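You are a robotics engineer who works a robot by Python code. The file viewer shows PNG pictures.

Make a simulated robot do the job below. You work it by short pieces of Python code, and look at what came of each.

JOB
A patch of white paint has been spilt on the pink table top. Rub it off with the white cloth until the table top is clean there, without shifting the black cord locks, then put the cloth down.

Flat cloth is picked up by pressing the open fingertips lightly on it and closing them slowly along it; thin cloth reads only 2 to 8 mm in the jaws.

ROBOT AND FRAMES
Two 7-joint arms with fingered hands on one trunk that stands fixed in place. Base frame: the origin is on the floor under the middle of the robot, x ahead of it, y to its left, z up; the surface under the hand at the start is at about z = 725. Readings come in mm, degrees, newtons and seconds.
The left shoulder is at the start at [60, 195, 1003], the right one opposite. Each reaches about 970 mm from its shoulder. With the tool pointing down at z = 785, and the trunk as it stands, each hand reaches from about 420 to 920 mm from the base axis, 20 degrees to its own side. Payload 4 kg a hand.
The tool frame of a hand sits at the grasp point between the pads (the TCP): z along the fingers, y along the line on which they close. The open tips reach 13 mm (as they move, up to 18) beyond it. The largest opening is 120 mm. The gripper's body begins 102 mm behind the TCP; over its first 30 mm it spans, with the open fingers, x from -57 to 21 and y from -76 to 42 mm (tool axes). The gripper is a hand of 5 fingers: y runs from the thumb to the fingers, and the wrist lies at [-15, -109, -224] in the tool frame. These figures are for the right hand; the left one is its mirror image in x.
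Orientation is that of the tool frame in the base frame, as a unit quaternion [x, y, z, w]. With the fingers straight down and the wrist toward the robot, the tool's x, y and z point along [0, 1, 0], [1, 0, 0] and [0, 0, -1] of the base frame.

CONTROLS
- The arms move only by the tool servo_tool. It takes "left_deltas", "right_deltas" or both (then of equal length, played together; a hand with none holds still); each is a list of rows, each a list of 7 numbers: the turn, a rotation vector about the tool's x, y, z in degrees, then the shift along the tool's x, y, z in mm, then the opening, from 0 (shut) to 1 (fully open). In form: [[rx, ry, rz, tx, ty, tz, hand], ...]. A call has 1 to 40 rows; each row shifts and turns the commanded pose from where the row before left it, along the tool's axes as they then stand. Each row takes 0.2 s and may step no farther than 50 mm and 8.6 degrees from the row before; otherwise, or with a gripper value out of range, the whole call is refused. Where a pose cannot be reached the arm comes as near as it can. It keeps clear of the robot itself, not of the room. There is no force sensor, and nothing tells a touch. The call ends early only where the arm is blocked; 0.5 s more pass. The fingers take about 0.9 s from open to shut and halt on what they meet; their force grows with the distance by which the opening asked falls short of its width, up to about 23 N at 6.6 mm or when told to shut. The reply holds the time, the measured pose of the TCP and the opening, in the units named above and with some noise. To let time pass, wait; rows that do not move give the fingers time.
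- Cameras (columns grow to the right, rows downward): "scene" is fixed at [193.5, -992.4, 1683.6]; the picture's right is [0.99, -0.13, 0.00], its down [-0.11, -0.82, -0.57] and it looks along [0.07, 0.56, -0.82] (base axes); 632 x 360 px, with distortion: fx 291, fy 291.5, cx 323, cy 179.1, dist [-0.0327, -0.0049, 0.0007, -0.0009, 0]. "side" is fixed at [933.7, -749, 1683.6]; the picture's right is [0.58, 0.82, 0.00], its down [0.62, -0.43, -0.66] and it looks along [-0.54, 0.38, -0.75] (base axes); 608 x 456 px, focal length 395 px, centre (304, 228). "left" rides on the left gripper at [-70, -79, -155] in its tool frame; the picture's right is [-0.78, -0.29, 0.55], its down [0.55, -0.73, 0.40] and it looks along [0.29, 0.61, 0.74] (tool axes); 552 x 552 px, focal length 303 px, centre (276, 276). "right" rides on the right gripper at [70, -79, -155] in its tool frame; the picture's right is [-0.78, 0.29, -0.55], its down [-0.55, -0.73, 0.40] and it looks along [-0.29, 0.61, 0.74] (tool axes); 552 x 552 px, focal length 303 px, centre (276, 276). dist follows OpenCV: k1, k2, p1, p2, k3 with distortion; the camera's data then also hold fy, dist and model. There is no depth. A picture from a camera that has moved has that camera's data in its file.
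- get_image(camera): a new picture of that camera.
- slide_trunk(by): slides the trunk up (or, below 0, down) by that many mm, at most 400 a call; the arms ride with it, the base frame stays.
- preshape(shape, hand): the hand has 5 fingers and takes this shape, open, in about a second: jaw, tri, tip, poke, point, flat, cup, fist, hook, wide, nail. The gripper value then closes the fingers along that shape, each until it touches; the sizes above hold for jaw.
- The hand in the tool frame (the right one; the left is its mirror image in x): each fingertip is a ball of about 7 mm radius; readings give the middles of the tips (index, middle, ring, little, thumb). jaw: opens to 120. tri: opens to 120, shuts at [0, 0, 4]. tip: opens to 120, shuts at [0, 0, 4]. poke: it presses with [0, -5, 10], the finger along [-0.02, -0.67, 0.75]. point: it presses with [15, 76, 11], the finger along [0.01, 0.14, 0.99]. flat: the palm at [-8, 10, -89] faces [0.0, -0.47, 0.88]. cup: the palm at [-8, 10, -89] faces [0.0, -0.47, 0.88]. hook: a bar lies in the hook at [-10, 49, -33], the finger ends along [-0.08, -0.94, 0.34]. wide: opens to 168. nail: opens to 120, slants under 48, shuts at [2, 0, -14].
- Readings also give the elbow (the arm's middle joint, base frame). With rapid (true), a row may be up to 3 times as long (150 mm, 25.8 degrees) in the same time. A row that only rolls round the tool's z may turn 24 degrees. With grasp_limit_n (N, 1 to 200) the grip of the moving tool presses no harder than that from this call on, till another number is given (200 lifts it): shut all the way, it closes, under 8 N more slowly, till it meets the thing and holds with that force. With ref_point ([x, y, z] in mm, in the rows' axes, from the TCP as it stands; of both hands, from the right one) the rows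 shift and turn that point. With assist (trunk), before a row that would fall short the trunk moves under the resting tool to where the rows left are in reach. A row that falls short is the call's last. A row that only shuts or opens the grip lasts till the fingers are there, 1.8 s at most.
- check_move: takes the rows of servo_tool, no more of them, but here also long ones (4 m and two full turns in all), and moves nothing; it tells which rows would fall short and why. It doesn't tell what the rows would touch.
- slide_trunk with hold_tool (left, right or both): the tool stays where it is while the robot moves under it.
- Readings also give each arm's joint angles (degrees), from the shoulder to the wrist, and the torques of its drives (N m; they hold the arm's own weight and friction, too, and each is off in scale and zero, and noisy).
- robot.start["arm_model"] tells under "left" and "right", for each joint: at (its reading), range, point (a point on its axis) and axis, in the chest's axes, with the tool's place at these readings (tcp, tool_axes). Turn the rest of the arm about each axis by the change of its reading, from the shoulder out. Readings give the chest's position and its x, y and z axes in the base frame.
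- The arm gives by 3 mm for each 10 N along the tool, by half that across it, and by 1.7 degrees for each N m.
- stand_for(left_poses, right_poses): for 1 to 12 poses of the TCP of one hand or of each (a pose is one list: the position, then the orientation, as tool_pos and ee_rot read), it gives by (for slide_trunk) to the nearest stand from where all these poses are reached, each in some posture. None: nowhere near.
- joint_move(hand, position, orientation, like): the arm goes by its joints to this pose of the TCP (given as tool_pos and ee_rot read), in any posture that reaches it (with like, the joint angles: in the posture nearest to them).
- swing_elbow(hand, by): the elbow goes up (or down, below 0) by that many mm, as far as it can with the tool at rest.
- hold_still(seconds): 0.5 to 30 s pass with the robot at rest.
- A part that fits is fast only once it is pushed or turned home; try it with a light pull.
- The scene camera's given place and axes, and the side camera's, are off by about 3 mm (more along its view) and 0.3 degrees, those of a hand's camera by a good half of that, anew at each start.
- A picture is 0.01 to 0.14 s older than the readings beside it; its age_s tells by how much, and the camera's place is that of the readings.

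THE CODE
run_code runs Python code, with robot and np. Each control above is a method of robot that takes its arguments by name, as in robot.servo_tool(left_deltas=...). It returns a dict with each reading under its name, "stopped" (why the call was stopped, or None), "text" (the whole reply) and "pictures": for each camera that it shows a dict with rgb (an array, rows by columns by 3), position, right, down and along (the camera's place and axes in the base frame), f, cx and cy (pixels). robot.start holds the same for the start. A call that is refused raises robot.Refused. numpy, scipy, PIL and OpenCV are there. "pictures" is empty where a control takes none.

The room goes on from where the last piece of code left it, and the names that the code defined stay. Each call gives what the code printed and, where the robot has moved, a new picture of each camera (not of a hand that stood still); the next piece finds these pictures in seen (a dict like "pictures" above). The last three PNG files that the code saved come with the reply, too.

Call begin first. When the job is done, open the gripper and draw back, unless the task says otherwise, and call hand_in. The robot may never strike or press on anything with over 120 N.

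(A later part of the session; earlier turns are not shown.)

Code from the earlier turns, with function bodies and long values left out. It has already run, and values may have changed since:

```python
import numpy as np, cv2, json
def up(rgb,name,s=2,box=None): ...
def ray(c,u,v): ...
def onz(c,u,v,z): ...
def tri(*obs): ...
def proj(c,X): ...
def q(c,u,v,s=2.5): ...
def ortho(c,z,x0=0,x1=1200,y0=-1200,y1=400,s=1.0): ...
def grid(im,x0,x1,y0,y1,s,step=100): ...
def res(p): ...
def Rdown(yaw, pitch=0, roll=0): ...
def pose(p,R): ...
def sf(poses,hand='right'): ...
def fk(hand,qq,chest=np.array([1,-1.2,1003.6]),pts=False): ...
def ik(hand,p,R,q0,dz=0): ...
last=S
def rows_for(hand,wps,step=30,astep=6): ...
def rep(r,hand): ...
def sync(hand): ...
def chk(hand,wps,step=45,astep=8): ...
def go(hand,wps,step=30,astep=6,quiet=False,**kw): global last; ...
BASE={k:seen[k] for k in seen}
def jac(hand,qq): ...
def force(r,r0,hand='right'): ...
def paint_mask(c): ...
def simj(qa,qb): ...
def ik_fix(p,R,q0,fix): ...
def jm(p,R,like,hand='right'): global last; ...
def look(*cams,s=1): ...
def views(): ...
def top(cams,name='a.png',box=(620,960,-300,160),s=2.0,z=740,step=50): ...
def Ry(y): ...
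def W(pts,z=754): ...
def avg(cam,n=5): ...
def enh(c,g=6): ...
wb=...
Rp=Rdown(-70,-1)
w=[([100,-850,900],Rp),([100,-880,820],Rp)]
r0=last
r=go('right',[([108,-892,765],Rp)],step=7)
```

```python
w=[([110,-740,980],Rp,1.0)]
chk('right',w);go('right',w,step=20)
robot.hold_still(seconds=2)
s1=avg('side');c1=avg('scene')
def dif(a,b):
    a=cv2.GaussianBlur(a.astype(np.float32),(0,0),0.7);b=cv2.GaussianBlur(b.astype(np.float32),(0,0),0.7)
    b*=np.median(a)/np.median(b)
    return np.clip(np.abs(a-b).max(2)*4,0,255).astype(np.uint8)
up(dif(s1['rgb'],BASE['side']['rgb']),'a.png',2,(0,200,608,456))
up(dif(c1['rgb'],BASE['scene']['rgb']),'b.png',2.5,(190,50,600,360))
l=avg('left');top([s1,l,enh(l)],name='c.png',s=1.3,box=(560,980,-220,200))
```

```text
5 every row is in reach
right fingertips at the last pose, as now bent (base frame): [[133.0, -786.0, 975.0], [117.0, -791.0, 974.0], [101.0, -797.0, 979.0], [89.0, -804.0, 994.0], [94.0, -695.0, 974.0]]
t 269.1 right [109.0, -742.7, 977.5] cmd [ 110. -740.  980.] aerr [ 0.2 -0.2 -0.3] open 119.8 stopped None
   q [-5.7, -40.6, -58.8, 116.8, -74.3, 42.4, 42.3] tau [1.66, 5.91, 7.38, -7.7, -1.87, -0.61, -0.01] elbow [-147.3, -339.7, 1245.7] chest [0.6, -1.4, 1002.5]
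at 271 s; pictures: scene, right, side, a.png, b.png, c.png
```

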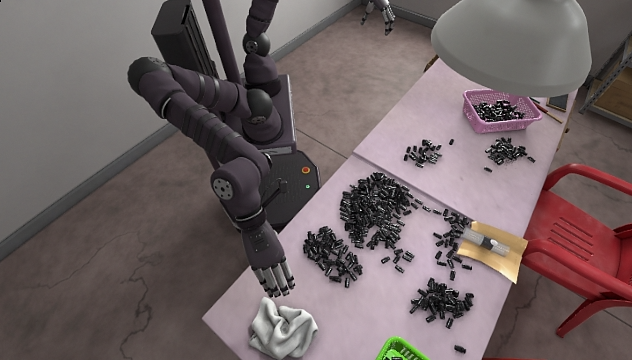

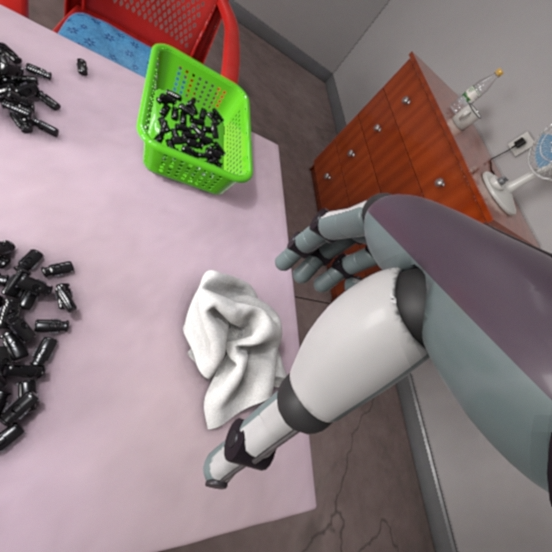

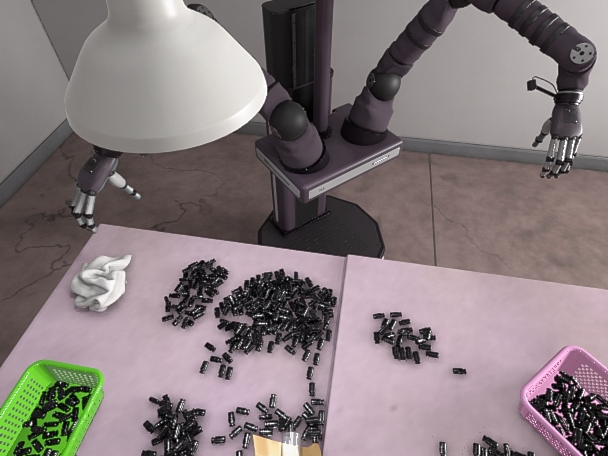

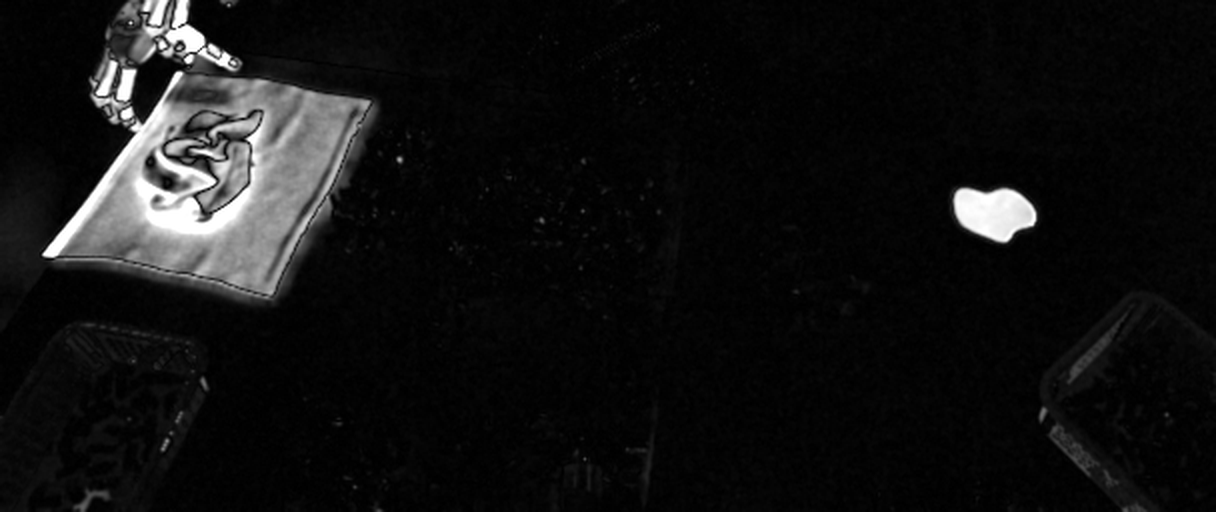

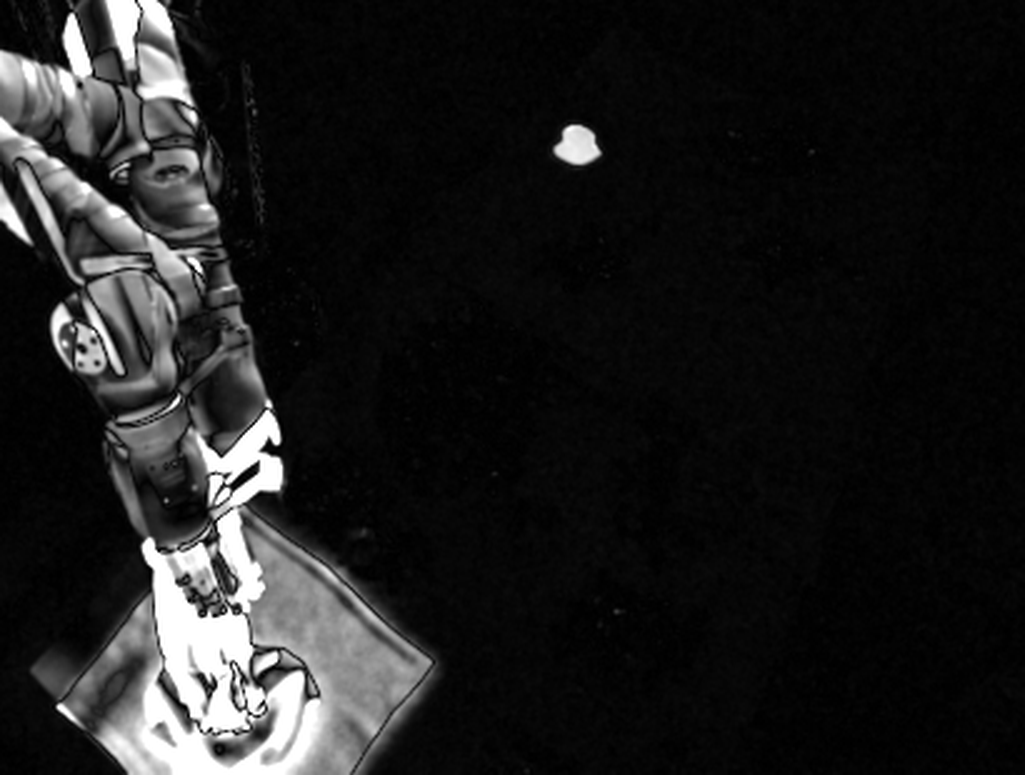

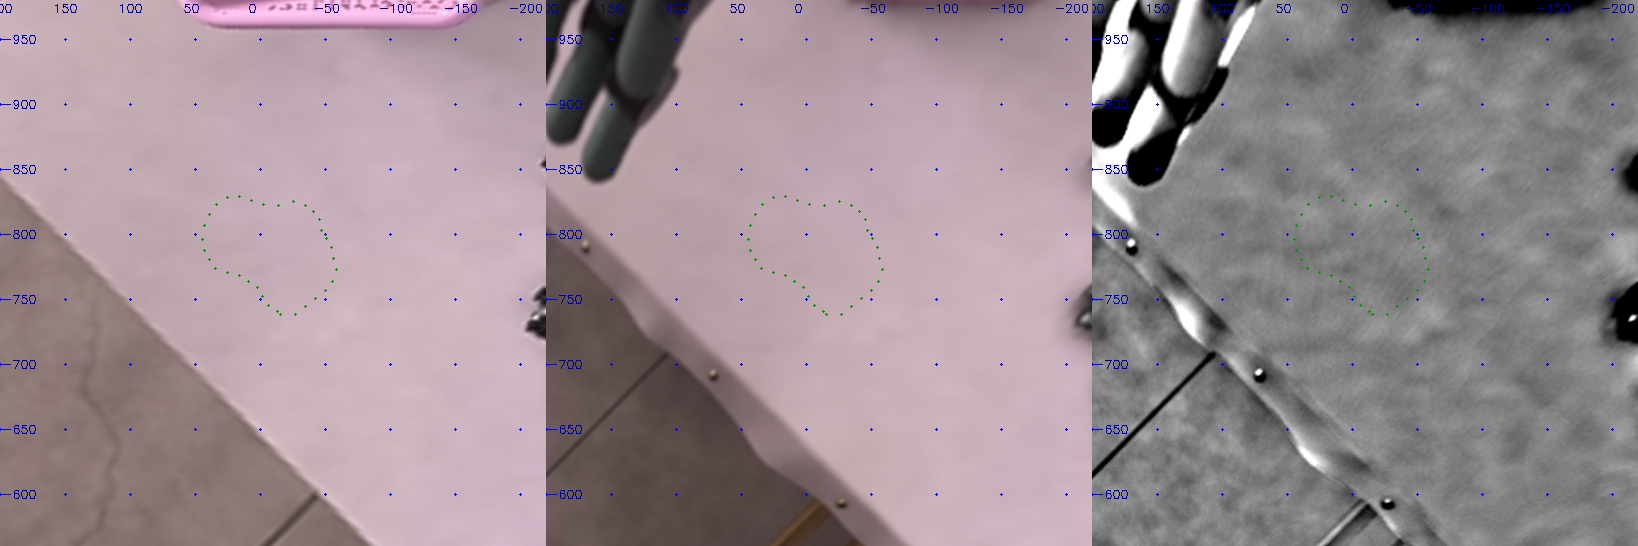

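Request:
hand_in()

```text
Handed in.
```

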